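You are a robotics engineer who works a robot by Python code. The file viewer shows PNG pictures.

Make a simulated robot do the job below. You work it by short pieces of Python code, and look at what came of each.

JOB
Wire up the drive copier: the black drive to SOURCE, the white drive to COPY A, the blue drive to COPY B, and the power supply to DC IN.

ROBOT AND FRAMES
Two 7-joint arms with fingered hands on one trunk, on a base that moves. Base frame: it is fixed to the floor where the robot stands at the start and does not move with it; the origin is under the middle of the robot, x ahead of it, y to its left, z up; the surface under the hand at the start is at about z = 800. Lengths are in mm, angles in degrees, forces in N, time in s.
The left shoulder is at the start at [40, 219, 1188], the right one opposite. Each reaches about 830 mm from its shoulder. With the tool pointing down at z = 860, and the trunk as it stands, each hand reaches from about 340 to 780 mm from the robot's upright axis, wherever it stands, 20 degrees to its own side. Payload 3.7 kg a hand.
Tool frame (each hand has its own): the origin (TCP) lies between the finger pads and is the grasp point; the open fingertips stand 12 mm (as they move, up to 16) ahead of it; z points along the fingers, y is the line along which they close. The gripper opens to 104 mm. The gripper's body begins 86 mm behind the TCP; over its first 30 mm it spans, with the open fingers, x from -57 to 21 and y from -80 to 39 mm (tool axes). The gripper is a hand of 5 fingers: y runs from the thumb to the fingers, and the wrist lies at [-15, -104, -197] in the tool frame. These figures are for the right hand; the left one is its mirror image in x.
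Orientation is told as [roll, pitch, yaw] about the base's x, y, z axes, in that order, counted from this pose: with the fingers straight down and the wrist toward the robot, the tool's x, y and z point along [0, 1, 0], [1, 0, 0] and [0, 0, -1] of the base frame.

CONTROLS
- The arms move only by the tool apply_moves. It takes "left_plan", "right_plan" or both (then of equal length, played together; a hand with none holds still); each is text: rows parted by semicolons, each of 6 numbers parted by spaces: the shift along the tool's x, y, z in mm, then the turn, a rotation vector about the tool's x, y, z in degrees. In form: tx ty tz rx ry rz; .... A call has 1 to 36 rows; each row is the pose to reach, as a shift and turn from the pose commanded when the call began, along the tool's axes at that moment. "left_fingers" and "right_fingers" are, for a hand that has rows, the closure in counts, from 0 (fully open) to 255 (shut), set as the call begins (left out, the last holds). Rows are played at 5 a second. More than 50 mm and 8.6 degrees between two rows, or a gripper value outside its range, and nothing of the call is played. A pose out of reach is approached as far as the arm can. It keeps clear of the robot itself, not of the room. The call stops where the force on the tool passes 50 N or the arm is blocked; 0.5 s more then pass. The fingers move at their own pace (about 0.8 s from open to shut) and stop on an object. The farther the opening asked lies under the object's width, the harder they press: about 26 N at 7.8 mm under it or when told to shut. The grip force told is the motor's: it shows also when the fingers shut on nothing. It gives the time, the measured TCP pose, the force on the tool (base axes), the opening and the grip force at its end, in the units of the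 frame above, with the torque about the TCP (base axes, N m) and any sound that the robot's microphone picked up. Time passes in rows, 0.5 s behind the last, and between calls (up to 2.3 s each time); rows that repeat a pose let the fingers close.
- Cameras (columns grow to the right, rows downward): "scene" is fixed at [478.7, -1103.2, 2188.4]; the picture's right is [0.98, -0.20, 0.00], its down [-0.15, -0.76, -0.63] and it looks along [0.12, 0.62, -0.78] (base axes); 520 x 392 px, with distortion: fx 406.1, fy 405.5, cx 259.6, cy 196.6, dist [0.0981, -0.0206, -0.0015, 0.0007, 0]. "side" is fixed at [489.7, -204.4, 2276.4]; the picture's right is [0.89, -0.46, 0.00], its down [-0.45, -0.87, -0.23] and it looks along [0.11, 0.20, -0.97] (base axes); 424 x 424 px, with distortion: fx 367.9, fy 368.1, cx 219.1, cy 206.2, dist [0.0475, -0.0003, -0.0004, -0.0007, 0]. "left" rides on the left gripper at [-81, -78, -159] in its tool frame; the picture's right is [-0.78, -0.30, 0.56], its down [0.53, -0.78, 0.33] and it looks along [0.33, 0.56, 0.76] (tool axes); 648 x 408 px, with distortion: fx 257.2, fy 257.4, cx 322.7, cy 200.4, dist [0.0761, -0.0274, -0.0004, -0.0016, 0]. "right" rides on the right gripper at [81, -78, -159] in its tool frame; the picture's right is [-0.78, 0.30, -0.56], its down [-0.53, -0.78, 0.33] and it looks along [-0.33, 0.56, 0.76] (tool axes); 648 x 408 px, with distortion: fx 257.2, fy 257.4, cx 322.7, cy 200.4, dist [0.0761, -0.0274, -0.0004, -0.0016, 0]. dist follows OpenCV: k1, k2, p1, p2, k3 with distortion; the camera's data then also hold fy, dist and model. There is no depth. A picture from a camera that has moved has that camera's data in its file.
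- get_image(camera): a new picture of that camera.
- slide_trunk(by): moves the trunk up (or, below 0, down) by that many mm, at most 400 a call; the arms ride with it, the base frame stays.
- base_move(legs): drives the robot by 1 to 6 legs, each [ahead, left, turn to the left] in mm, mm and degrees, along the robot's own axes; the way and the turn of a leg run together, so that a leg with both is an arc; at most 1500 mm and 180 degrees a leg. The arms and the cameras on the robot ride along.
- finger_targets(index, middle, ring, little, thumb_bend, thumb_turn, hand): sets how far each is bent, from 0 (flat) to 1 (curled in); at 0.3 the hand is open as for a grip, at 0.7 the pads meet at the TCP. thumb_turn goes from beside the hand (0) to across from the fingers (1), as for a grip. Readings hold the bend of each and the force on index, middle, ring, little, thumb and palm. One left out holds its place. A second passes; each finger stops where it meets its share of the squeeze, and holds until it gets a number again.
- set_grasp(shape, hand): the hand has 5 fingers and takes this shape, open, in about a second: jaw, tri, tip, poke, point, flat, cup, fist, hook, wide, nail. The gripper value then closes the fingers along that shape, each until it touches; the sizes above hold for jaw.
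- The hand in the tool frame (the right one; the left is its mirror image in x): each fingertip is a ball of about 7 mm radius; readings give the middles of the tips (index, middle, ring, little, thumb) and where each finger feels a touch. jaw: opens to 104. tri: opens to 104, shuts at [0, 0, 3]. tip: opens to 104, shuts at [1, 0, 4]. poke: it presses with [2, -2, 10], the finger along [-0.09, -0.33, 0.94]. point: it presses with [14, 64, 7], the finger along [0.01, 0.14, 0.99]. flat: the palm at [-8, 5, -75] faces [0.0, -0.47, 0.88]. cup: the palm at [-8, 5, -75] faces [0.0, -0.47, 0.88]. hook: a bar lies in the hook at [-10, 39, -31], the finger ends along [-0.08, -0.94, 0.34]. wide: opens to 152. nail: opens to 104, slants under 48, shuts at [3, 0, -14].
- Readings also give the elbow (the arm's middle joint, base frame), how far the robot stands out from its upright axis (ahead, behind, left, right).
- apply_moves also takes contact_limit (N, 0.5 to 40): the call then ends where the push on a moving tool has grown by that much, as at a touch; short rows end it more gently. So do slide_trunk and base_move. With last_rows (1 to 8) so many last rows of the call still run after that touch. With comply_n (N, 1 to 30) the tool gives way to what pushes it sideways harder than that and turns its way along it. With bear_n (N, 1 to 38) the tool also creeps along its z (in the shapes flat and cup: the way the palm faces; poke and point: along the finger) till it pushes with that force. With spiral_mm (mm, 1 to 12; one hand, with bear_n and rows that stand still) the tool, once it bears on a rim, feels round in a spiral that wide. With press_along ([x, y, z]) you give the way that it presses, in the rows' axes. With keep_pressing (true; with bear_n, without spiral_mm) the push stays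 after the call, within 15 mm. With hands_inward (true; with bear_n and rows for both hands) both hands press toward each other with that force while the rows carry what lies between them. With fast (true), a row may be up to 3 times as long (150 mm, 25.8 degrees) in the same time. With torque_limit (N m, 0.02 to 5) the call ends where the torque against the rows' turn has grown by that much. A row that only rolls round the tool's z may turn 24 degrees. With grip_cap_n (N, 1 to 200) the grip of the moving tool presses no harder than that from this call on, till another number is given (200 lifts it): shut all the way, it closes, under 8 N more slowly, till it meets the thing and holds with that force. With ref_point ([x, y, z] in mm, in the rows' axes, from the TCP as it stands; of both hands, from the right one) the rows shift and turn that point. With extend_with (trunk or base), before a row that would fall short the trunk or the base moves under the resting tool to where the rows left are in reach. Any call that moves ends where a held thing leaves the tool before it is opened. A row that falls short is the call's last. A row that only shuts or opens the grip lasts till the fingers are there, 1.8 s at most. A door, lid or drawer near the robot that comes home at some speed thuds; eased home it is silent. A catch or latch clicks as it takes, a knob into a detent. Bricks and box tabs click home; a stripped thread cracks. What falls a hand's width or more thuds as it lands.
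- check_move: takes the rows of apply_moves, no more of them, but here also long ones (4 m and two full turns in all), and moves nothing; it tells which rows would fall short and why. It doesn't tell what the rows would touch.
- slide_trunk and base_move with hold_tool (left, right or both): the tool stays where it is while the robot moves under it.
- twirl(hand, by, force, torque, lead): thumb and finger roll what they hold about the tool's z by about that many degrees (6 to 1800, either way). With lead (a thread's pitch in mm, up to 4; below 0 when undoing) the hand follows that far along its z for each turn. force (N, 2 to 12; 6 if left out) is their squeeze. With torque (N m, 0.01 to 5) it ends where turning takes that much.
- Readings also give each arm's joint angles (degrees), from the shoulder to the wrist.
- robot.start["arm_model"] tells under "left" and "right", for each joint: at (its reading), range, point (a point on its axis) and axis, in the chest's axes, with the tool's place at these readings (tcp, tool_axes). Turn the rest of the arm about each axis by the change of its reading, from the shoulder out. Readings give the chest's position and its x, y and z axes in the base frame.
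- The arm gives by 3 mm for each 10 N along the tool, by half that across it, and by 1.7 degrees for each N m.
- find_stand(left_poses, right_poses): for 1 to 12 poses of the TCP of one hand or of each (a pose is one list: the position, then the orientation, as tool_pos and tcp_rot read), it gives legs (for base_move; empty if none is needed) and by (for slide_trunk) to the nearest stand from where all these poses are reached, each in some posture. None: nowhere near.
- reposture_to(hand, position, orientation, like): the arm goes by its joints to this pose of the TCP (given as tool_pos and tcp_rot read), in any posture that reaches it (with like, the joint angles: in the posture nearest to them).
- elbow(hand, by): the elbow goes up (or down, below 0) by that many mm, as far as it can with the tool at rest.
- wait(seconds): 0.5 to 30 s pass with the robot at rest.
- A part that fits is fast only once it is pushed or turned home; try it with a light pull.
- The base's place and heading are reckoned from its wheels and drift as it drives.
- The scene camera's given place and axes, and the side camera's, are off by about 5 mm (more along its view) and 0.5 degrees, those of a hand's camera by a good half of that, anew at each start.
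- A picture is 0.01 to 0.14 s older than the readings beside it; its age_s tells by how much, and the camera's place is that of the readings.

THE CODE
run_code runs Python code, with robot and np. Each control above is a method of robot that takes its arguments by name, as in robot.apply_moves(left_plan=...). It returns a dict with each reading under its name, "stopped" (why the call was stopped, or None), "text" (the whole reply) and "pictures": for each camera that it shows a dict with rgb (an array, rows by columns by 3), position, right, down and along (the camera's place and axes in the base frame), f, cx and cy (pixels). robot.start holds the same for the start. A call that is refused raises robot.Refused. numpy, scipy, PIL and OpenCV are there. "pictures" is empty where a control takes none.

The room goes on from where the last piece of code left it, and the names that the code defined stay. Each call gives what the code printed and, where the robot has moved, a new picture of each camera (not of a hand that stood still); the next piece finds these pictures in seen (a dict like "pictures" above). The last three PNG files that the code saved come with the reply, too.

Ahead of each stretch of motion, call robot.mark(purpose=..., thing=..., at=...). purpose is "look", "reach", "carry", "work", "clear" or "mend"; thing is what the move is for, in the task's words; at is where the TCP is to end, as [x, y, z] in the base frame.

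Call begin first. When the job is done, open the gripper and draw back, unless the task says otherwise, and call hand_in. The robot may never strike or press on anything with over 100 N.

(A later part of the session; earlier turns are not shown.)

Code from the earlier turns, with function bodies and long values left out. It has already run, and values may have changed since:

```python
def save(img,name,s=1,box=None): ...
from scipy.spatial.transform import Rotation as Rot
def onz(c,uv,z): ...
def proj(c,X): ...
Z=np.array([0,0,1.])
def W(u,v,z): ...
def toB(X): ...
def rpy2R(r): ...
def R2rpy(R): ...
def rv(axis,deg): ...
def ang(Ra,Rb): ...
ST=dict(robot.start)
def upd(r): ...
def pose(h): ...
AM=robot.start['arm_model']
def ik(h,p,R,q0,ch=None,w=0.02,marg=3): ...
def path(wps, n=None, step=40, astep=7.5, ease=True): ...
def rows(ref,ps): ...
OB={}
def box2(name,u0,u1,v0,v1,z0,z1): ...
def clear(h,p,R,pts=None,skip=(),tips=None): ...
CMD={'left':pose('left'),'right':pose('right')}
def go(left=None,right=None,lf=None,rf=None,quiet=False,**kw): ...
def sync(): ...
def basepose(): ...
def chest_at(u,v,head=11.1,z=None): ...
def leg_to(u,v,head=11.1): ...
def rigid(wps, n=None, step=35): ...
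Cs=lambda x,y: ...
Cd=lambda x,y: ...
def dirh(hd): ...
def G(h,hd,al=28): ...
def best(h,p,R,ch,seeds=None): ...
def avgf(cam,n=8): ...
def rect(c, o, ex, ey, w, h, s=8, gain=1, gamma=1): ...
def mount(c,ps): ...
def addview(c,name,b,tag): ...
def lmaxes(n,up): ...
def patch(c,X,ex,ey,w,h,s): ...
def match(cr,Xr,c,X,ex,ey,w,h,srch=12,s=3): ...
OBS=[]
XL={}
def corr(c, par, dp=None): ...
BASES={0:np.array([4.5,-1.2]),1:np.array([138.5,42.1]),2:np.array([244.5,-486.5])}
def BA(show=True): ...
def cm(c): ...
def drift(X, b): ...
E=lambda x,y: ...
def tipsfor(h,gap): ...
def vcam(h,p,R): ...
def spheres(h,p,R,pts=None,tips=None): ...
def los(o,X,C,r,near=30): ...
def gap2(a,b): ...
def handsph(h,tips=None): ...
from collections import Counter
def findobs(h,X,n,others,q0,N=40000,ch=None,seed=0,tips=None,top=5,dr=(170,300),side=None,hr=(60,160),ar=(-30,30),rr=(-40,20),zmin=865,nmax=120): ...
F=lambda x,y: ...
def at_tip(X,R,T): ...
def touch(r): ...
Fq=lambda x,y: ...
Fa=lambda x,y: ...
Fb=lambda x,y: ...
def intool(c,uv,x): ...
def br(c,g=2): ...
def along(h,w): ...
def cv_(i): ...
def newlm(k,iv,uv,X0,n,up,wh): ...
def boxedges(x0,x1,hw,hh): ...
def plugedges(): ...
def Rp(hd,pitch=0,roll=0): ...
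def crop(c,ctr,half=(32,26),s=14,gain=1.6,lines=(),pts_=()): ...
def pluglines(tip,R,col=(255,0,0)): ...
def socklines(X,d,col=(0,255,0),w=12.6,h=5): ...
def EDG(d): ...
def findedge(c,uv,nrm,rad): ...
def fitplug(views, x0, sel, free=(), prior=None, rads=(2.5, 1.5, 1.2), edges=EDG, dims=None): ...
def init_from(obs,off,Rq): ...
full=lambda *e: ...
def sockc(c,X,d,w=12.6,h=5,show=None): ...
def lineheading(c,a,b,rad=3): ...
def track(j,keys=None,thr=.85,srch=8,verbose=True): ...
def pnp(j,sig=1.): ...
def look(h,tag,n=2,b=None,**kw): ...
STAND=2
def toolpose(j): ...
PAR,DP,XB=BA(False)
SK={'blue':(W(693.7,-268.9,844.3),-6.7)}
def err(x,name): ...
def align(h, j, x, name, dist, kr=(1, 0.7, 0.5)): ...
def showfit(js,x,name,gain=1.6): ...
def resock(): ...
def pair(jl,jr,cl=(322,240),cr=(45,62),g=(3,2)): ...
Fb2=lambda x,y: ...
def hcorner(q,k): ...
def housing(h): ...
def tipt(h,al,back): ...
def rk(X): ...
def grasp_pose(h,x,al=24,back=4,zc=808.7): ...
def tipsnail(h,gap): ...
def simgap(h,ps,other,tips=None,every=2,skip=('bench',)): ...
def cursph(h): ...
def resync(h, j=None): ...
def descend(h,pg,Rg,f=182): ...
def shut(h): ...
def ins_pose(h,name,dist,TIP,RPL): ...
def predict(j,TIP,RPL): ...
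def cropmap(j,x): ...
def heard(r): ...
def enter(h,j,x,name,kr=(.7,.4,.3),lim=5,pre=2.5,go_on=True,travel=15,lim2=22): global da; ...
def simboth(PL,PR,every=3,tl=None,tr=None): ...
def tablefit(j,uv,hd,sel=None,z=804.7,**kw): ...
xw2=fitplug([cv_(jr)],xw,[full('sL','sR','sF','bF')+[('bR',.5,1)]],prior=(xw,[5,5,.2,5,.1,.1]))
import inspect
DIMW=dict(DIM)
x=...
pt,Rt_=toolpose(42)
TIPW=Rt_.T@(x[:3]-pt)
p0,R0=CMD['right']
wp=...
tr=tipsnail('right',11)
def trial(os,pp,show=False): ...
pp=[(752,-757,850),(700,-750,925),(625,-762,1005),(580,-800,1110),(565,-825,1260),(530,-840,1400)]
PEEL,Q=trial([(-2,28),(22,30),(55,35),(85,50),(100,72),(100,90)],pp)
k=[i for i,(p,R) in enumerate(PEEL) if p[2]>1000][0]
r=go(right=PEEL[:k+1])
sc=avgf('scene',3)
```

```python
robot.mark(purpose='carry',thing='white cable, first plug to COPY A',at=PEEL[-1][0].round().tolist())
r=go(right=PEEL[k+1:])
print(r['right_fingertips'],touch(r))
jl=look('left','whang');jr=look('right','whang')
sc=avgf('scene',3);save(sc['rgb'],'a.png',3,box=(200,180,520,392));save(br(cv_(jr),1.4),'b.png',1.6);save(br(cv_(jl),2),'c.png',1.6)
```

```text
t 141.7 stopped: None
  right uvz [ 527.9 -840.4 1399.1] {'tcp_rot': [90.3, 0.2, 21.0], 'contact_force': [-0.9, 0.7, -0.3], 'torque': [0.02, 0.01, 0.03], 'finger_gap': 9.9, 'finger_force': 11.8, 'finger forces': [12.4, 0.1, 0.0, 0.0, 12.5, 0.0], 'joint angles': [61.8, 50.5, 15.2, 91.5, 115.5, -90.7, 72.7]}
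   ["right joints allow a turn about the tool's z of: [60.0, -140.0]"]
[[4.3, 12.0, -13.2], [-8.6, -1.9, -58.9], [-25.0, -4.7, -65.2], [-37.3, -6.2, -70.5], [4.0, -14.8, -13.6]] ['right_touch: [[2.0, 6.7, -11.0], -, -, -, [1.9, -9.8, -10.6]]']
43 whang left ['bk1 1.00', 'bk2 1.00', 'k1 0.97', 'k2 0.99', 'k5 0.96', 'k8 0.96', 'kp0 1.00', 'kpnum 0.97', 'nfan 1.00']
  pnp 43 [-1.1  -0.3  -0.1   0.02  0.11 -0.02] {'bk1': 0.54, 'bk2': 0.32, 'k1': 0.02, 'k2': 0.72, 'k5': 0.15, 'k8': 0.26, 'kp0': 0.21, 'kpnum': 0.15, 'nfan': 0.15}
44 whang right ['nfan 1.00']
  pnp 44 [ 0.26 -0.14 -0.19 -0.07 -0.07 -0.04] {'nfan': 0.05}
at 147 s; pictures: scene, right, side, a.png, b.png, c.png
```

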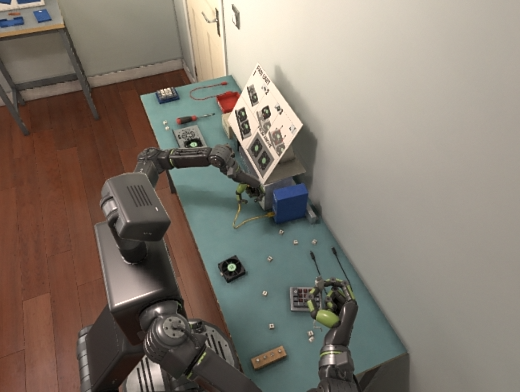

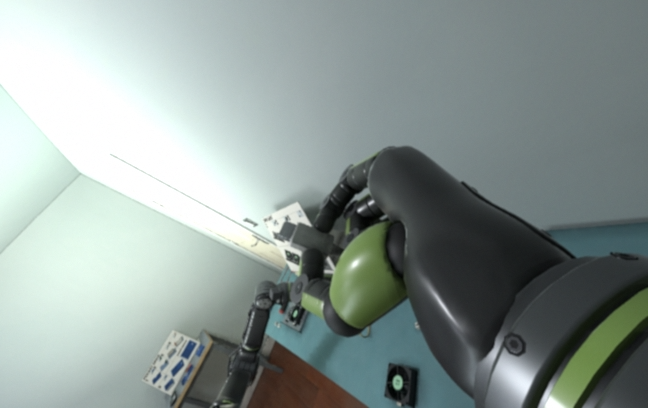

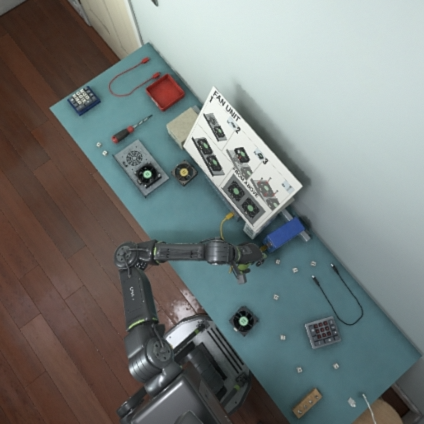

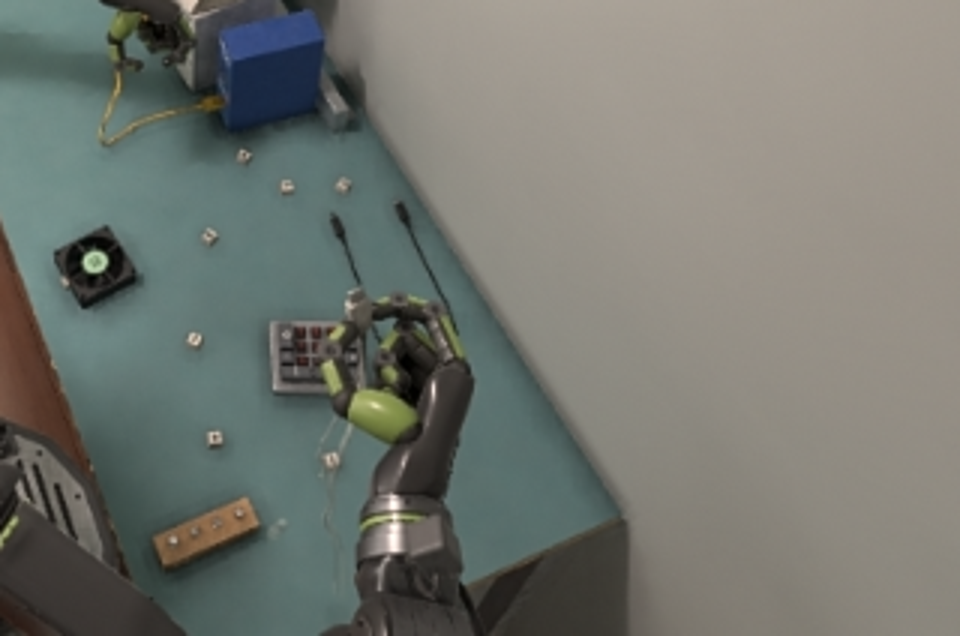

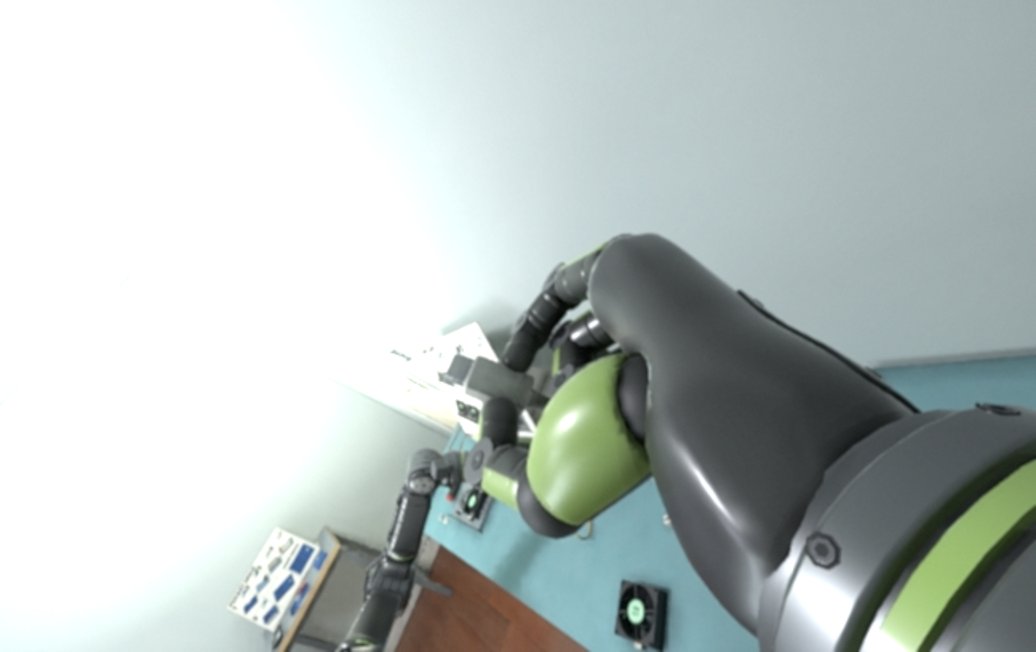

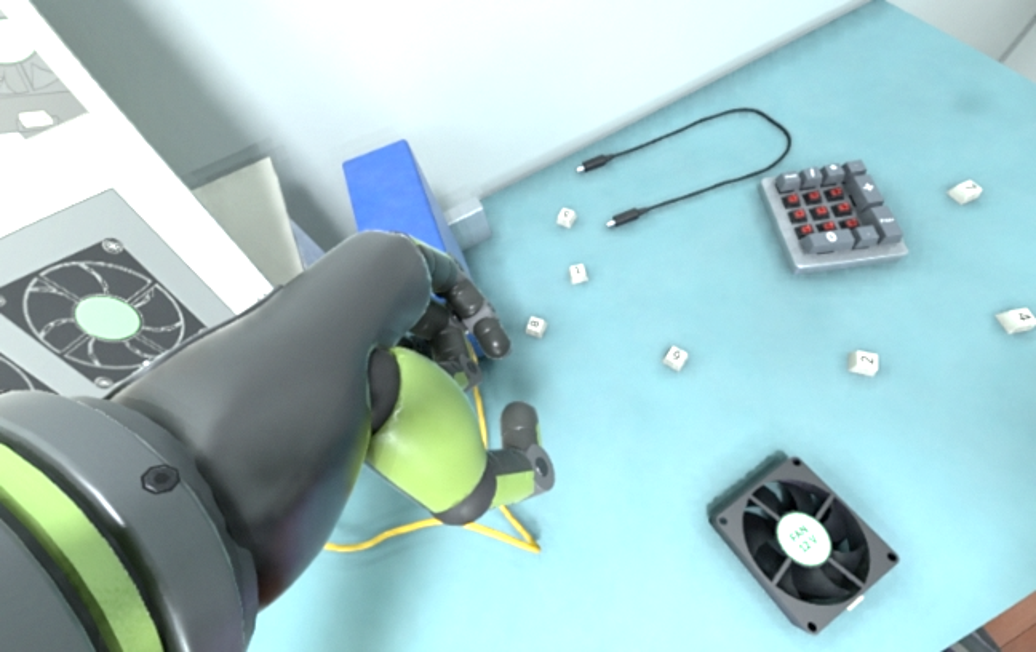

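```python
x=fitplug([cv_(44)],predict(44,TIPW,G('right',0,27).T@Rp(0)),[full('sL','sR','sF','bF')+[('bR',.7,1),('bL',.65,1)]],prior=(predict(44,TIPW,G('right',0,27).T@Rp(0)),[1.5,1.5,1.5,8,3,3]),rads=(3,2,1.3),dims=DIMW)
pt,Rt_=toolpose(44);TIP=Rt_.T@(x[:3]-pt);RPL=Rt_.T@Rp(*x[3:6]);print(TIP,Rot.from_matrix((G('right',0,27).T@Rp(0)).T@RPL).as_euler('ZYX',degrees=True))
showfit([44],x,None,1.8)
box2('yplugB',636,675,-95,-77,838,851);box2('yplugblue',660,700,-277,-259,838,851);box2('ycoil',485,560,-240,-160,802,880)
RPL0=G('right',0,27).T@Rp(0)
pi_,Ri_=ins_pose('right','cpa',8,TIP,RPL0)
for bu,bv in((70,75),(90,110),(110,150),(146,210)):
    ch=chest_at(bu,bv);print('base',bu,bv)
    q=np.array([41,3,-29,59,-23,-94,127.])
    for nm,p in(('pre',pi_),('in',pi_+dirh(-3.7)*25)):
        q,e,pts=ik('right',p,Ri_,q,ch);print('  ',nm,q.round(),'%.1f'%e,toB(pts[3]).round(),clear('right',p,Ri_,pts,('copier',),tr))
    X=SK['cpa'][0]
    po,Ro=W(600,310,895),rv(dirh(-97),-6)@G('left',-97,24)
    q,e,pts=ik('left',po,Ro,np.array(ST['left_joint angles']),ch);print('   obs',q.round(),'%.1f'%e,clear('left',po,Ro,pts,(),tipsnail('left',23)),proj(vcam('left',po,Ro),X),ang(Ro,CMD['left'][1]))
```

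```text
tip [ 537.08 -829.8  1419.69] hpr [95.97 72.82 -0.37] {} sd [0.35 2.3  0.68 2.25 2.01 2.87] 
  res {'0sL': -0.19, '0sR': 0.07, '0sF': 0.05, '0bF': -0.03, '0bR': -0.04, '0bL': 0.15}
[22.9 11.  20.2] [-1.  -9.8 -3.8]
base 70 75
   pre [  40.  -10.  -38.   68.  -29. -110.  128.] 0.0 [320. -77. 962.] ('board', np.float64(40.0), 36)
   in [  44.  -12.  -36.   60.  -28. -106.  129.] 0.0 [335. -70. 979.] ('board', np.float64(18.5), 36)
   obs [ 39.  48. -35.  93.  68. -65.  27.] 0.0 ('psu', np.float64(59.8), 27) [578.3  56.2] 6.105427793264178e-15
base 90 110
   pre [  34.   -6.  -36.   79.  -32. -112.  123.] 0.0 [319. -67. 938.] ('board', np.float64(40.0), 36)
   in [  38.   -7.  -34.   72.  -31. -109.  124.] 0.0 [335. -61. 952.] ('board', np.float64(18.5), 36)
   obs [ 37.  48. -37. 100.  63. -66.  35.] 0.0 ('psu', np.float64(59.8), 27) [578.3  56.2] 6.105427793264178e-15
base 110 150
   pre [  28.   -2.  -31.   89.  -35. -112.  117.] 0.0 [314. -47. 918.] ('board', np.float64(40.0), 36)
   in [  32.   -3.  -30.   83.  -34. -109.  118.] 0.0 [330. -43. 929.] ('board', np.float64(18.5), 36)
   obs [ 36.  45. -38. 107.  57. -68.  43.] 0.0 ('psu', np.float64(59.8), 27) [578.3  56.2] 6.105427793264178e-15
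base 146 210
   pre [  20.    4.  -26.  103.  -35. -112.  111.] 0.0 [311. -25. 897.] ('board', np.float64(40.0), 36)
   in [  24.    3.  -25.   97.  -34. -110.  111.] 0.0 [328. -21. 905.] ('board', np.float64(18.5), 36)
   obs [ 35.  40. -42. 116.  47. -73.  54.] 0.0 ('psu', np.float64(59.8), 27) [578.3  56.2] 6.105427793264178e-15
at 147 s; pictures: a.png
```

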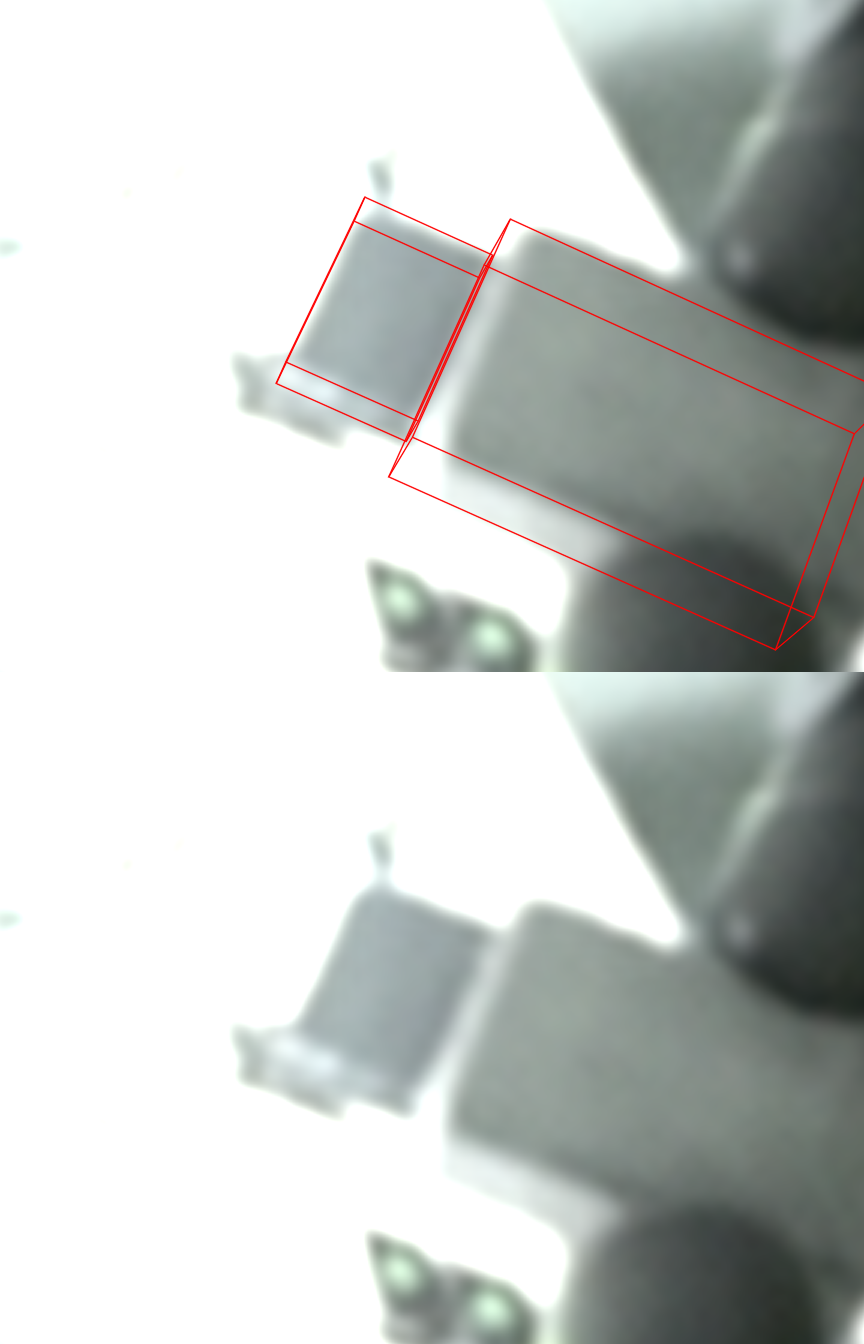

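```python
TIP=np.array([28.,.3,1.]);RPL=RPL0.copy()
pi_,Ri_=ins_pose('right','cpa',8,TIP,RPL)
print(toB(pi_))
def laypath(bu,bv):
    b,_=basepose();sh=W(bu,bv,0)-b;ps,Rs=CMD['right'];ps=ps+sh
    wp=[(ps,Rs),(W(448,-262,1315),G('right',97,84)),(W(440,-225,1210),G('right',90,68)),(W(445,-150,1110),G('right',72,50)),(W(480,-70,1015),G('right',42,36)),(W(560,-32,925),G('right',10,29)),(pi_-dirh(-3.7)*22+Z*14,Ri_),(pi_,Ri_)]
    return path(wp,step=34,astep=7)
for bu,bv in((60,70),(70,100),(70,130),(90,130)):
    ch=chest_at(bu,bv);P=laypath(bu,bv);q=np.array(ST['right_joint angles'],float);Q=[];E=[];C=[]
    for p,R in P:
        q,e,pts=ik('right',p,R,q,ch);Q.append(q);E.append(e);C.append(clear('right',p,R,pts,('copier',),tr))
    Q=np.array(Q);rg=np.array(AM['right']['range'])
    print(bu,bv,len(P),'maxerr %.1f'%max(E),'margin',np.minimum(Q-rg[:,0],rg[:,1]-Q).min(0).round(),'travel',np.abs(np.diff(Q,axis=0)).sum(0).round(),'maxstep',np.abs(np.diff(Q,axis=0)).max().round(),Q[-1].round(),min(C,key=lambda c:c[1]))
for k_ in('yplugB','board','copier'):
    print(k_,[clear('right',pi_+dirh(-3.7)*s,Ri_,None,[n for n in OB if n!=k_],tipsnail('right',g)) for s,g in((0,10),(17,10),(21,23))])
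```

```text
[641.9 -15.7 832.7]
60 70 26 maxerr 33.4 margin [83. 26. 49.  3. 49.  3.  3.] travel [123.  79. 151. 129. 106.  52. 127.] maxstep 26.0 [  70.    3.  -94.   62.   38. -102.  165.] ('board', np.float64(27.2), 36)
70 100 26 maxerr 37.3 margin [78. 32. 49.  3. 48.  3.  3.] travel [132.  84. 164. 123. 105.  62. 132.] maxstep 25.0 [  69.    9.  -93.   70.   36. -104.  166.] ('board', np.float64(27.2), 36)
70 130 27 maxerr 34.4 margin [75. 37. 50.  3. 48.  3.  3.] travel [132.  91. 166. 129. 111.  63. 139.] maxstep 22.0 [  69.   14.  -94.   74.   37. -103.  166.] ('board', np.float64(27.2), 36)
90 130 27 maxerr 48.9 margin [68. 39. 48.  3. 47.  3.  3.] travel [154. 113. 180. 120. 100.  83. 134.] maxstep 30.0 [  67.   16.  -92.   80.   34. -107.  167.] ('board', np.float64(27.2), 36)
yplugB [('yplugB', np.float64(32.4), 13), ('yplugB', np.float64(30.6), 13), ('yplugB', np.float64(27.5), 13)]
board [('board', np.float64(27.2), 36), ('board', np.float64(12.6), 36), ('board', np.float64(9.1), 36)]
copier [('copier', np.float64(24.1), 28), ('copier', np.float64(7.2), 28), ('copier', np.float64(2.8), 28)]
at 147 s; pictures: none, as the robot has not moved
```

```python
def laypath(bu,bv,du=0):
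    b,_=basepose();sh=W(bu,bv,0)-b;ps,Rs=CMD['right'];ps=ps+sh
    wp=[(ps,Rs),(W(448+du,-275,1315),G('right',97,80)),(W(462+du,-245,1210),G('right',90,60)),(W(482+du,-175,1110),G('right',75,44)),(W(515+du,-90,1015),G('right',48,33)),(W(570,-35,925),G('right',15,28)),(pi_-dirh(-3.7)*22+Z*14,Ri_),(pi_,Ri_)]
    return path(wp,step=34,astep=7)
for bu,bv,du in((20,50,0),(30,70,0),(40,80,0),(50,90,15)):
    ch=chest_at(bu,bv);P=laypath(bu,bv,du);q=np.array(ST['right_joint angles'],float);Q=[];E=[];C=[]
    for p,R in P:
        q,e,pts=ik('right',p,R,q,ch);Q.append(q);E.append(e);C.append(clear('right',p,R,pts,('copier',),tr))
    Q=np.array(Q);rg=np.array(AM['right']['range'])
    print(bu,bv,len(P),'maxerr %.1f'%max(E),'margin',np.minimum(Q-rg[:,0],rg[:,1]-Q).min(0).round(),'travel',np.abs(np.diff(Q,axis=0)).sum(0).round(),'maxstep',np.abs(np.diff(Q,axis=0)).max().round(),Q[-1].round(),min(C,key=lambda c:c[1]),ik('right',pi_+dirh(-3.7)*25,Ri_,q,ch)[:2])
```

```text
20 50 25 maxerr 0.0 margin [98. 15. 64. 12. 50.  3. 16.] travel [ 71.  65. 100. 135. 128.  52. 127.] maxstep 20.0 [ 66.  -8. -83.  41.  26. -97. 154.] ('board', np.float64(27.2), 36) (array([ 68.4, -14.9, -82.5,  22.9,  26.1, -87.8, 148.2]), np.float64(0.02110965233917173))
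30 70 25 maxerr 0.0 margin [95. 22. 62. 11. 49.  3. 13.] travel [ 78.  61. 107. 132. 130.  49. 133.] maxstep 21.0 [  66.   -1.  -85.   51.   28. -100.  156.] ('board', np.float64(27.2), 36) (array([ 67.8,  -6. , -84.8,  38.7,  28.2, -93.6, 152. ]), np.float64(0.0067934736746970295))
40 80 25 maxerr 0.0 margin [92. 25. 60.  9. 49.  3. 11.] travel [ 85.  61. 115. 131. 127.  47. 136.] maxstep 20.0 [  67.    2.  -87.   57.   31. -101.  159.] ('board', np.float64(27.2), 36) (array([ 68. ,  -1.6, -87.2,  46.6,  30.7, -96.1, 154.9]), np.float64(0.0045827311737397574))
50 90 26 maxerr 0.0 margin [92. 28. 57. 10. 49.  3.  8.] travel [ 87.  62. 117. 128. 131.  48. 142.] maxstep 22.0 [  68.    5.  -90.   62.   33. -102.  161.] ('board', np.float64(27.2), 36) (array([ 68.6,   2.1, -89.5,  53.1,  33. , -97.8, 157.5]), np.float64(0.0034837422324454706))
at 147 s; pictures: none, as the robot has not moved
```

```python
def newstand(r,guess=None):
    global STAND
    upd(r);sync();n=max(BASES)+1;BASES[n]=np.array(ST['robot x, y, heading'][:2],float);PAR['b'][n]=np.array(PAR['b'][STAND] if guess is None else guess,float);STAND=n
    print('stand',n,toB(np.r_[BASES[n],0]).round(1),ST['robot x, y, heading'],r['stopped'],heard(r))
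b,_=basepose();leg=leg_to(40,80);print(leg)
robot.mark(purpose='carry',thing='white cable, first plug to COPY A',at=(CMD['right'][0]+W(40,80,0)-b).round().tolist())
r=robot.base_move(legs=[leg]);newstand(r,[0,0,-.1])
print(r['right_finger forces'],r['right_finger_gap'],toB(pose('right')[0]),toB(pose('left')[0]))
jl=look('left','stand3',n=1,srch=16)
save(br(cv_(jl),1.3),'a.png',1.8)
```

```text
[-106.3622488976492, 604.4897540444642, 0.0]
stand 3 [40.8 64.2  0. ] [27.7, 70.9, 11.3] None []
[12.5, 0.0, 0.0, 0.0, 12.6, 0.0] 9.9 [ 424.7 -245.2 1398.1] [ 475.1  300.8 1001.2]
45 stand3 left ['k8 0.62-', 'ofan 0.98', 'wdata 0.89', 'wsock 0.97']
  pnp 45 [ 2.97 -3.44 -0.18  0.04 -0.04 -0.01] {'ofan': 0.18, 'wdata': 0.2, 'wsock': 0.58}
at 153 s; pictures: scene, right, left, side, a.png
```

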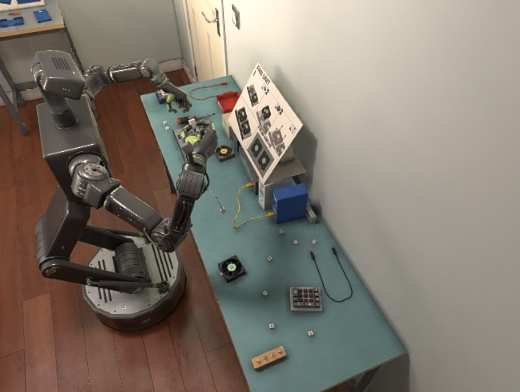

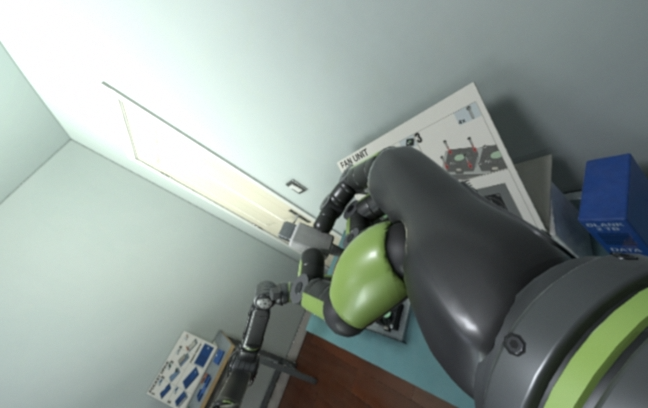

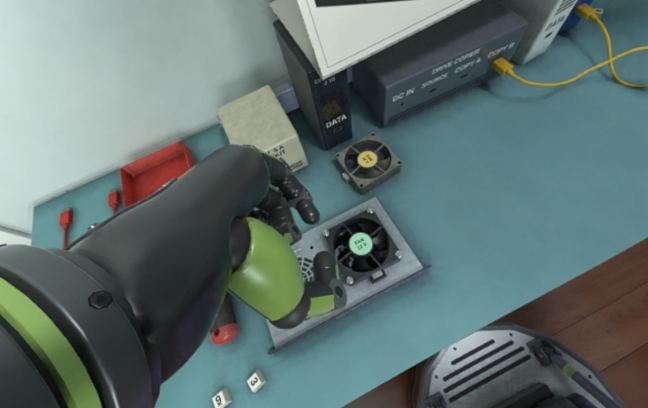

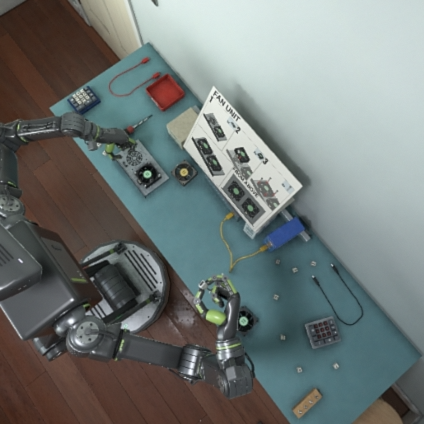

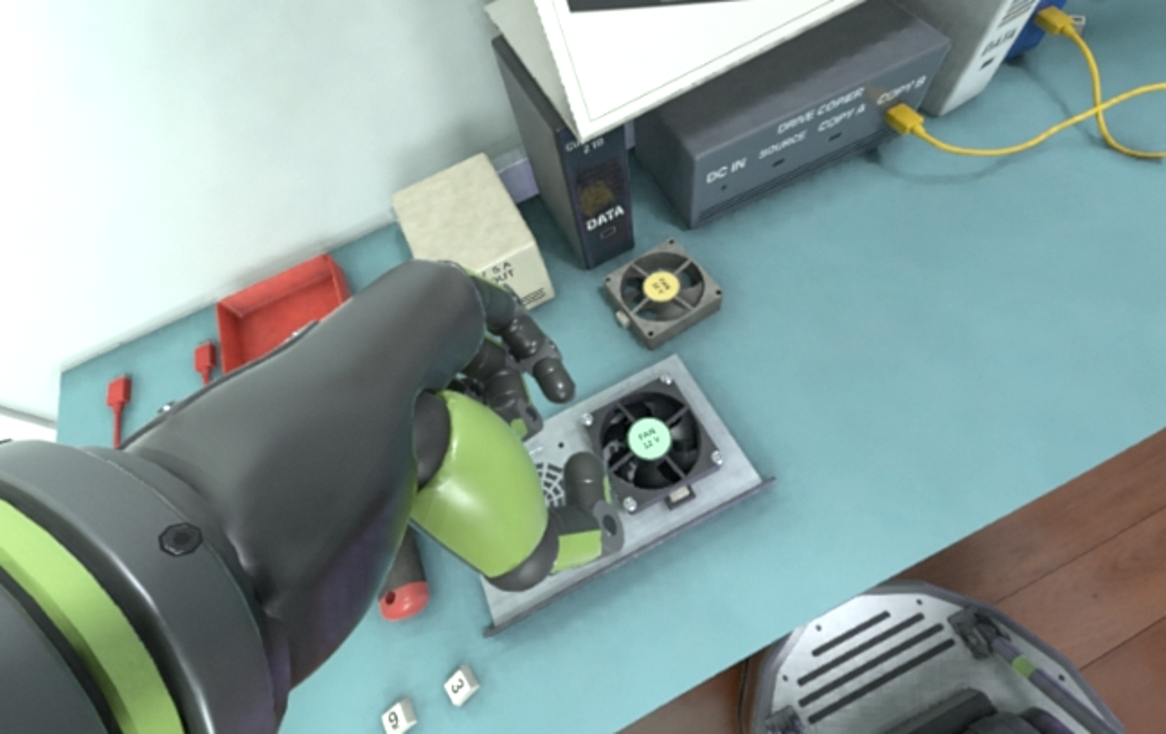

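```python
def rebundle(show=True):
    global PAR,DP,XB
    XL.update(XB)
    cnt=Counter(o[1] for o in OBS);OBS[:]=[o for o in OBS if cnt[o[1]]>1]
    PAR,DP,XB2=BA(show);XB.update(XB2)
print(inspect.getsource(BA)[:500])
rebundle()
print(PAR['b'],DP[45])
fr=[robot.get_image(camera='scene')['pictures']['scene']['rgb'] for i in range(4)]
save(np.hstack([f[150:290,180:290] for f in fr]),'a.png',3)
```

```text
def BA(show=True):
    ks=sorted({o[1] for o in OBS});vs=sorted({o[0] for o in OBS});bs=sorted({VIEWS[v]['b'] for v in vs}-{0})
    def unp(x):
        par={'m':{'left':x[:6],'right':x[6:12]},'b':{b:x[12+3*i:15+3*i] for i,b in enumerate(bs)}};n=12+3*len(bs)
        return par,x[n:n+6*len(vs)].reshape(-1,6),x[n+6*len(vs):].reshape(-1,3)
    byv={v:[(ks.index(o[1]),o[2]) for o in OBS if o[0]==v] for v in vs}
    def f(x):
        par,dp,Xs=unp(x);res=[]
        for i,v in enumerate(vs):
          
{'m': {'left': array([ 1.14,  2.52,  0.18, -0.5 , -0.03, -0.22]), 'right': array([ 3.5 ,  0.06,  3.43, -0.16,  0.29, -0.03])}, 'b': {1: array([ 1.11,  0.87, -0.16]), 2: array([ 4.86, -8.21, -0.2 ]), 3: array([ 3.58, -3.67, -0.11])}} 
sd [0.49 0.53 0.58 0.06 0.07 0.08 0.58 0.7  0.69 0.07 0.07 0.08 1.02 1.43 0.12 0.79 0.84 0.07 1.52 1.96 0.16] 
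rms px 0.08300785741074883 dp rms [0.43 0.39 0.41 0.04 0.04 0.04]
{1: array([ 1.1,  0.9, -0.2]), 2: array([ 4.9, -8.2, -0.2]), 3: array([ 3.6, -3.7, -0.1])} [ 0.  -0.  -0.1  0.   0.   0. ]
at 158 s; pictures: a.png
```

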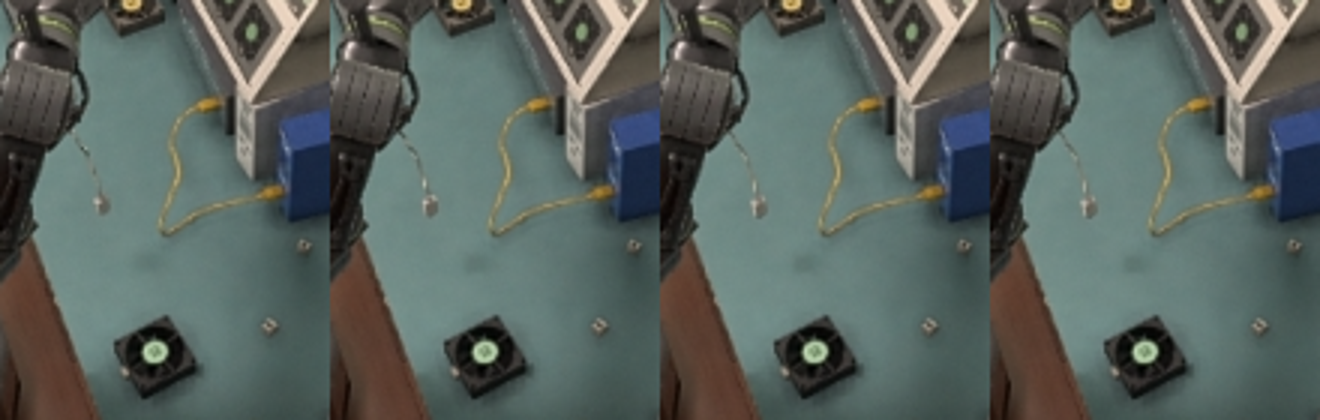

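```python
sc=robot.get_image(camera='scene')['pictures']['scene']
print([toB(onz(sc,(213,218),z)).round() for z in(880,920,960,1000)],toB(onz(sc,(228,238),801)).round())
pi_,Ri_=ins_pose('right','cpa',7,TIP,RPL)
wp=[CMD['right'],(W(446,-268,1315),G('right',97,80)),(W(462,-243,1210),G('right',90,60)),(W(484,-175,1110),G('right',75,44)),(W(517,-90,1015),G('right',48,33)),(W(572,-35,925),G('right',15,28)),(pi_-dirh(-3.7)*22+Z*14,Ri_),(pi_,Ri_)]
PR=path(wp,step=32,astep=7);print(len(PR))
po,Ro=W(598,312,897),rv(dirh(-97),-6)@G('left',-97,24)
PL=path([CMD['left'],(W(560,308,955),Ro),(po,Ro)],n=len(PR))
simboth(PL,PR,every=4,tl=tipsnail('left',23),tr=tr)
print(robot.check_move(right_plan=rows(CMD['right'],PR),left_plan=rows(CMD['left'],PL))['text'])
```

```text
[array([ 449., -221.,  880.]), array([ 444., -250.,  920.]), array([ 438., -279.,  960.]), array([ 432., -308., 1000.])] [ 486. -282.  801.]
38
r 0 [ 425. -247. 1398.] [  99.   64.  -30.   80.  126. -112.  151.] err0 ('fan', np.float64(381.1), 49) other None
r 4 [ 428. -258. 1390.] [  89.   69.  -23.   84.  124. -103.  124.] err0 ('fan', np.float64(368.4), 49) other None
r 8 [ 433. -264. 1369.] [ 71.  73. -14.  89. 126. -91.  95.] err0 ('fan', np.float64(358.5), 49) other None
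r 12 [ 441. -267. 1337.] [ 50.  71.   3.  91. 128. -82.  65.] err0 ('fan', np.float64(331.1), 49) other None
r 16 [ 453. -261. 1271.] [ 37.  67.  12.  96. 120. -81.  47.] err0 ('fan', np.float64(306.7), 49) other None
r 20 [ 472. -215. 1160.] [ 20.  66.  15. 117.  96. -72.  55.] err0 ('board', np.float64(254.7), 21) other None
r 24 [ 496. -141. 1072.] [ 33.  56. -15. 134.  52. -83.  88.] err0 ('ycoil', np.float64(179.0), 25) other None
r 28 [527. -75. 995.] [  44.   31.  -44.  128.   14. -111.  108.] err0 ('ycoil', np.float64(116.1), 25) other None
r 32 [570. -36. 928.] [  73.   22.  -87.  102.   33. -112.  155.] err0 ('ycoil', np.float64(102.0), 27) other None
r 36 [631. -20. 840.] [  67.    3.  -88.   61.   32. -104.  161.] err0 ('copier', np.float64(34.7), 28) other None
r 37 [644. -21. 833.] [  67.    1.  -88.   55.   31. -101.  159.] err0 ('copier', np.float64(21.7), 28) other None
l 0 [ 475.  301. 1001.] [ 21.  46.   0. 106. 104. -82. -66.] err0 ('plate', np.float64(158.9), 28) other 432
l 4 [ 477.  301. 1000.] [ 20.  47.   0. 109. 100. -78. -54.] err0 ('plate', np.float64(158.6), 28) other 435
l 8 [482. 301. 998.] [ 20.  48.  -1. 110.  95. -75. -42.] err0 ('plate', np.float64(157.3), 28) other 437
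l 12 [490. 302. 995.] [ 21.  49.  -3. 111.  90. -74. -29.] err0 ('plate', np.float64(155.0), 28) other 437
l 16 [500. 303. 990.] [ 23.  49.  -6. 111.  84. -73. -16.] err0 ('plate', np.float64(151.5), 28) other 435
l 20 [513. 304. 984.] [ 26.  48.  -9. 109.  78. -75.  -4.] err0 ('plate', np.float64(146.6), 28) other 434
l 24 [527. 305. 976.] [ 30.  46. -12. 107.  73. -77.   7.] err0 ('plate', np.float64(140.1), 28) other 426
l 28 [544. 307. 966.] [ 33.  44. -15. 103.  67. -80.  17.] err0 ('plate', np.float64(128.3), 21) other 293
l 32 [561. 308. 954.] [ 37.  41. -18.  98.  63. -83.  26.] err0 ('plate', np.float64(113.8), 21) other 212
l 36 [593. 312. 904.] [ 37.  37. -21.  87.  60. -76.  18.] err0 ('psu', np.float64(70.6), 27) other 166
l 37 [598. 312. 897.] [ 37.  37. -21.  85.  60. -75.  17.] err0 ('psu', np.float64(62.6), 27) other 168
Traceback (most recent call last):
  File "code73", line 10, in <module>
    print(robot.check_move(right_plan=rows(CMD['right'],PR),left_plan=rows(CMD['left'],PL))['text'])
          ~~~~~~~~~~~~~~~~^^^^^^^^^^^^^^^^^^^^^^^^^^^^^^^^^^^^^^^^^^^^^^^^^^^^^^^^^^^^^^^^^
Refused: the rows must be a list of 1 to 36 entries
at 158 s; pictures: none, as the robot has not moved
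```

```python
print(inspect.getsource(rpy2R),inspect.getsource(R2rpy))
import types,builtins,dis
used=set()
def gl(co):
    for i in dis.get_instructions(co):
        if i.opname=='LOAD_GLOBAL': used.add(i.argval)
    for c_ in co.co_consts:
        if isinstance(c_,types.CodeType): gl(c_)
for n,f in list(globals().items()):
    if isinstance(f,types.FunctionType) and f.__globals__ is globals() and n not in('trial','laypath','gl'): gl(f.__code__)
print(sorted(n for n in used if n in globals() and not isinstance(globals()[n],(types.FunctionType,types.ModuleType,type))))
R0=np.array([[0,1,0],[1,0,0],[0,0,-1.]]).T
sync();print(ang(CMD['left'][1],Ro),ang(CMD['right'][1],G('right',100,90)))
```

```text
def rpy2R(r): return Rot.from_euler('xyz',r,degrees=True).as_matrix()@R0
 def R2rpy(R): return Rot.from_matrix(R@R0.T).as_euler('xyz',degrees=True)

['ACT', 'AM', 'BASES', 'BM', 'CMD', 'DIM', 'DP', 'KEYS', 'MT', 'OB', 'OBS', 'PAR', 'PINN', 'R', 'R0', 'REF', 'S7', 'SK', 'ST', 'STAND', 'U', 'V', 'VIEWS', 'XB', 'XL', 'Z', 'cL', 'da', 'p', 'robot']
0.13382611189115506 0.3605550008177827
at 158 s; pictures: none, as the robot has not moved
```

```python
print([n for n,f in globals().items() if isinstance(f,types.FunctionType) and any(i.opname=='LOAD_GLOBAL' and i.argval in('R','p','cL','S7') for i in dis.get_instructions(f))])
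wp=[CMD['right'],(W(444,-262,1315),G('right',97,80)),(W(460,-240,1210),G('right',90,60)),(W(484,-175,1110),G('right',75,44)),(W(517,-90,1015),G('right',48,33)),(W(572,-35,925),G('right',15,28)),(pi_-dirh(-3.7)*22+Z*14,Ri_),(pi_,Ri_)]
PR=path(wp,step=30,astep=7);print(len(PR))
PL=path([CMD['left'],(W(560,308,955),Ro),(po,Ro)],n=len(PR))
simboth(PL,PR,every=4,tl=tipsnail('left',23),tr=tr)
print(robot.check_move(right_plan=rows(CMD['right'],PR),left_plan=rows(CMD['left'],PL))['text'])
```

```text
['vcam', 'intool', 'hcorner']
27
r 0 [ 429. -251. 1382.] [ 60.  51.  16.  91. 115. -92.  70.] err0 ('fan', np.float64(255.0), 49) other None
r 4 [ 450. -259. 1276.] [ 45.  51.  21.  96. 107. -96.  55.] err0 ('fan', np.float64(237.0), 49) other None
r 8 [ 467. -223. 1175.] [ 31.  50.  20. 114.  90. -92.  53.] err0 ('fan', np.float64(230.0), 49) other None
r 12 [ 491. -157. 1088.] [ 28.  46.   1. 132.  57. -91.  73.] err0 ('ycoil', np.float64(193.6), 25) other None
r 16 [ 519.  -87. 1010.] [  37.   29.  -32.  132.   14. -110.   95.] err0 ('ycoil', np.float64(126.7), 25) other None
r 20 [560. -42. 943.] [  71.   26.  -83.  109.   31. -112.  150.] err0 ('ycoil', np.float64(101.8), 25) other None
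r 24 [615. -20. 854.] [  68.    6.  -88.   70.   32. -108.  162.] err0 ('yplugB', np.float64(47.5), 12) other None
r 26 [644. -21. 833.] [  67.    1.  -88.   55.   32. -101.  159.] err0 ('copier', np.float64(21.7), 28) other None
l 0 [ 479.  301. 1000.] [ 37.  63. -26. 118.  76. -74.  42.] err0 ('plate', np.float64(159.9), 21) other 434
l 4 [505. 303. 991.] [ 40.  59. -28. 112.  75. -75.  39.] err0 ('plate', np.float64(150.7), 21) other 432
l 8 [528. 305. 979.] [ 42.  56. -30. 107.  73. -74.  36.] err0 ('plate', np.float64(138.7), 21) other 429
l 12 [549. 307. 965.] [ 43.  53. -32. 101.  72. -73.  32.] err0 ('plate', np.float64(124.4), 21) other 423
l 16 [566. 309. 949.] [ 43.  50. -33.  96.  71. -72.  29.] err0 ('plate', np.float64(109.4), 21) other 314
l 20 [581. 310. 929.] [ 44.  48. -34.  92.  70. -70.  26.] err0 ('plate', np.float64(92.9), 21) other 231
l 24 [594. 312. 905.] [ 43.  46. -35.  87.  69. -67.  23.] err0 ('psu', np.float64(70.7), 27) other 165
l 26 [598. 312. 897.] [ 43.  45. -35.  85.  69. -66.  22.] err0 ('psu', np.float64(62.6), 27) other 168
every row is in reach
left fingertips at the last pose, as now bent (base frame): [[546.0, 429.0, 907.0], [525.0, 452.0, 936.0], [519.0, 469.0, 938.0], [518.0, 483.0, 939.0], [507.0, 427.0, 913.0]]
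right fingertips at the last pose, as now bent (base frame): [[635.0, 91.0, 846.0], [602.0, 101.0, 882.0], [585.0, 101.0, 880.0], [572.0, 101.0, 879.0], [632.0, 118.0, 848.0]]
at 158 s; pictures: scene, side
```

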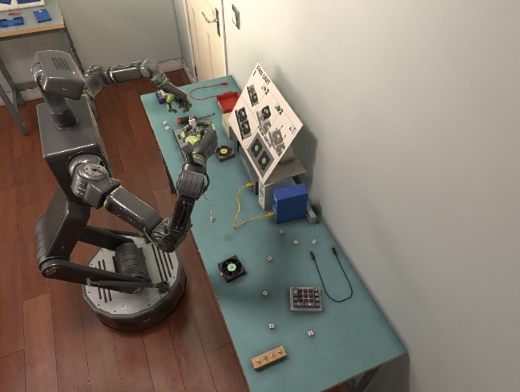

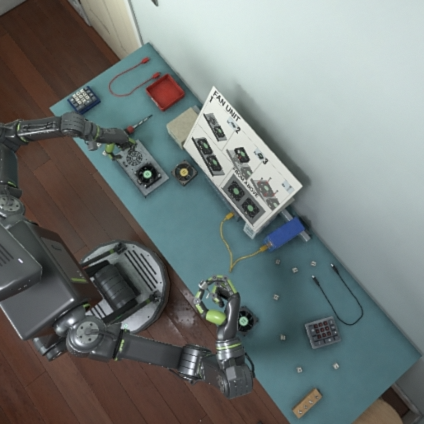

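```python
k=14
robot.mark(purpose='carry',thing='white cable, first plug to COPY A',at=PR[k-1][0].round().tolist())
r=go(left=PL[:k],right=PR[:k])
sc=avgf('scene',1);sd=avgf('side',1);save(sc['rgb'],'a.png',5,box=(150,120,330,300));save(sd['rgb'],'b.png',5,box=(140,180,320,350))
```

```text
t 161.9 stopped: None
  left uvz [552.8 310.9 961.4] {'tcp_rot': [-24.0, 6.0, 4.2], 'contact_force': [-0.7, -1.1, -0.5], 'torque': [0.0, 0.04, 0.01], 'finger_gap': 22.9, 'finger_force': 0.1, 'finger forces': [0.1, 0.0, 0.0, 0.0, 0.1, 0.0], 'joint angles': [42.7, 52.7, -31.6, 101.1, 71.4, -73.0, 32.1]}
  right uvz [ 497.7 -138.5 1067.6] {'tcp_rot': [39.0, 0.4, -15.2], 'contact_force': [0.2, -0.2, -0.2], 'torque': [-0.06, -0.02, -0.02], 'finger_gap': 10.2, 'finger_force': 11.9, 'finger forces': [12.3, 0.0, 0.1, 0.1, 12.3, 0.0], 'joint angles': [30.7, 45.1, -7.8, 135.0, 47.2, -93.4, 81.5]}
   ["left joints allow a turn about the tool's z of: [110.0, -160.0]", "right joints allow a turn about the tool's z of: [90.0, -240.0]"]
at 162 s; pictures: scene, right, left, side, a.png, b.png
```

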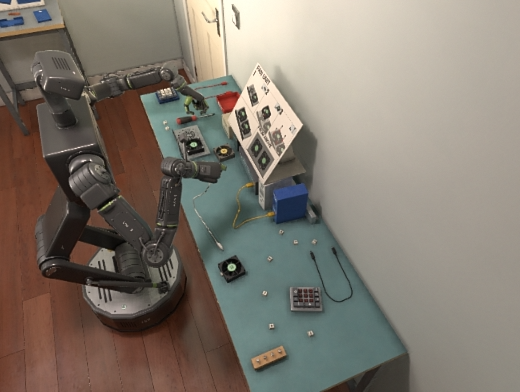

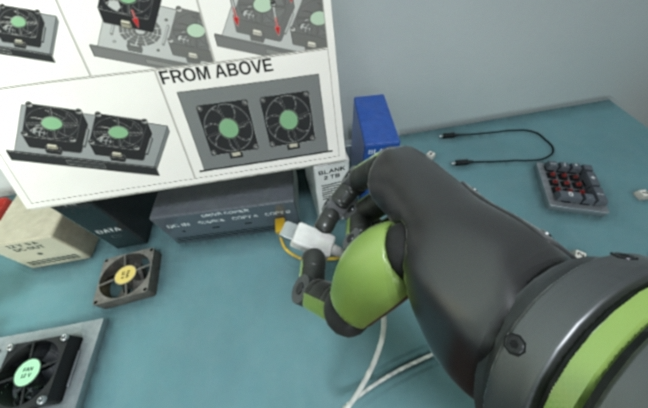

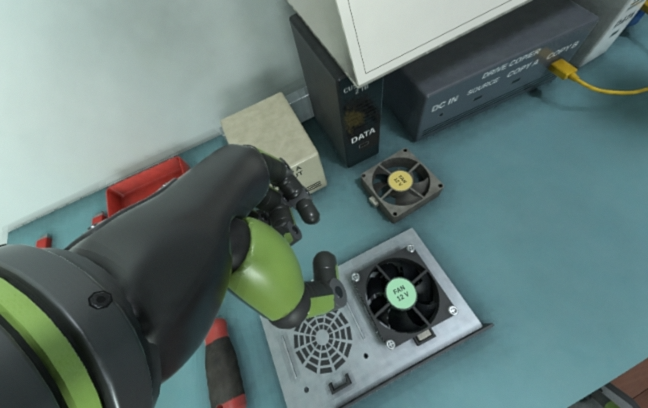

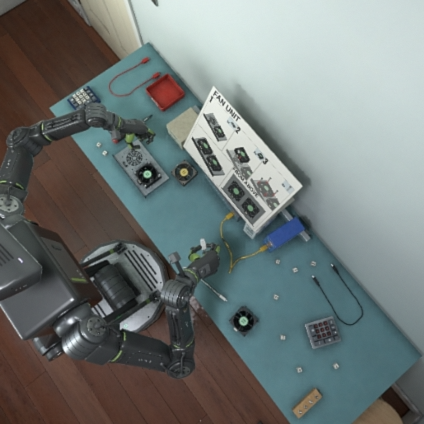

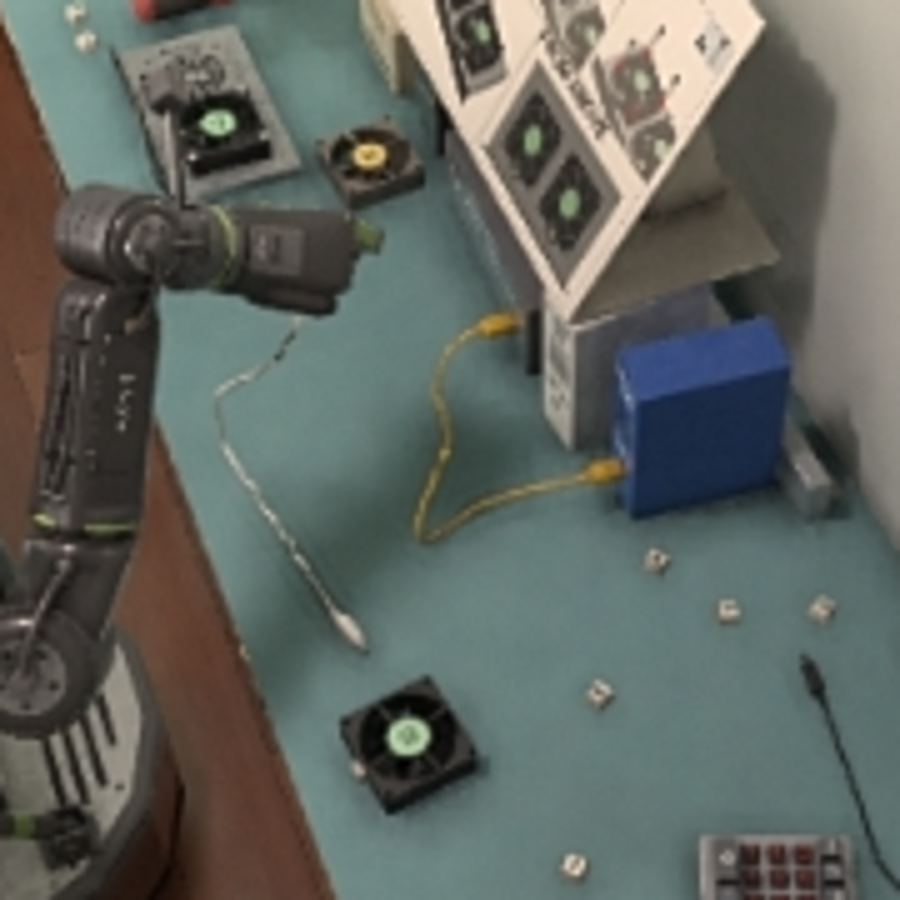

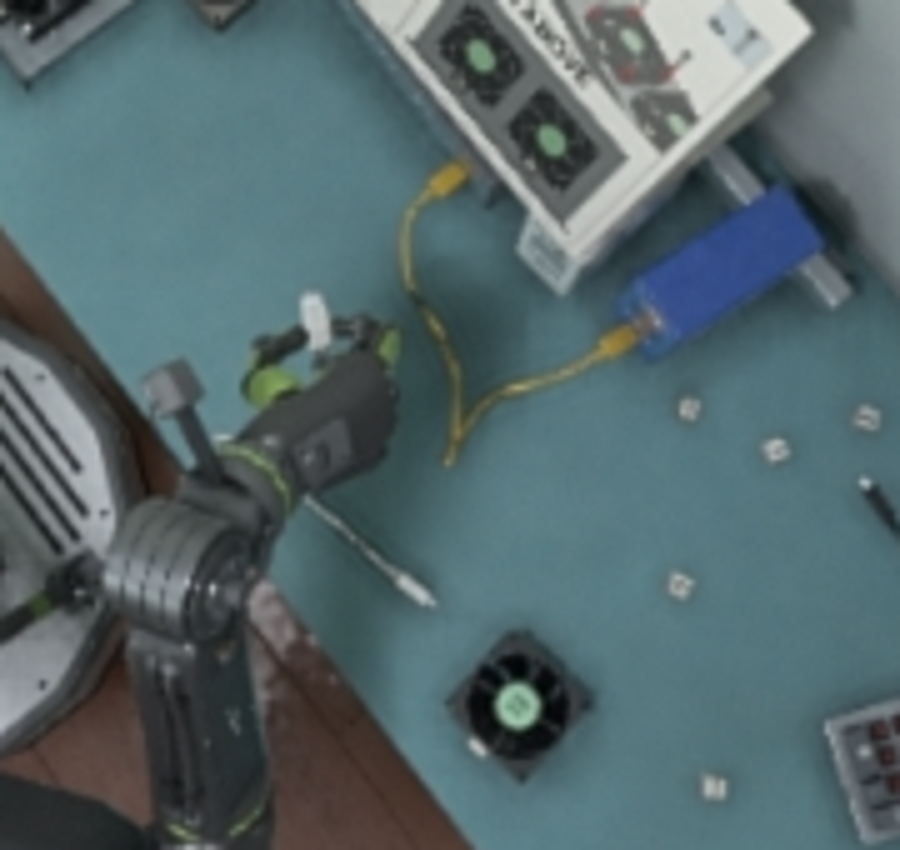

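```python
robot.mark(purpose='carry',thing='white cable, first plug to COPY A',at=PR[-1][0].round().tolist())
r=go(left=PL[k:],right=PR[k:],contact_limit=None) if False else go(left=PL[k:],right=PR[k:])
jl=look('left','cpa_pre',n=2);jr=look('right','cpa_pre',n=2)
save(br(cv_(jl),1.5),'b.png',1.8);save(br(cv_(jr),1.5),'c.png',1.8)
x=predict(jr,TIP,RPL);showfit([jl,jr],x,'cpa',2)
```

```text
t 165.7 stopped: None
  left uvz [597.7 315.1 895.8] {'tcp_rot': [-24.0, 6.0, 4.2], 'contact_force': [-0.3, 0.9, -0.9], 'torque': [-0.02, 0.03, 0.02], 'finger_gap': 22.9, 'finger_force': 0.1, 'finger forces': [0.0, 0.1, 0.0, 0.0, 0.0, 0.0], 'joint angles': [42.6, 45.4, -34.9, 86.6, 68.3, -66.6, 22.7]}
  right uvz [645.6 -21.8 832.2] {'tcp_rot': [27.1, -0.2, -82.1], 'contact_force': [0.1, 0.1, -0.1], 'torque': [-0.01, 0.01, 0.02], 'finger_gap': 9.6, 'finger_force': 11.5, 'finger forces': [13.1, 0.0, 0.1, 0.0, 12.9, 0.0], 'joint angles': [63.5, 1.9, -80.2, 57.6, 22.8, -103.7, 155.3]}
   ["left joints allow a turn about the tool's z of: [80.0, -130.0]", "right joints allow a turn about the tool's z of: [40.0, -360.0]"]
46 cpa_pre left ['ofan 0.99']
  pnp 46 [-0.66 -0.47 -0.08 -0.03  0.05 -0.04] {'ofan': 0.04}
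47 cpa_pre right ['nfan 0.95']
  pnp 47 [-0.35  0.05  0.04 -0.    0.02 -0.06] {'nfan': 0.03}
at 166 s; pictures: scene, right, left, side, b.png, c.png, a.png
```

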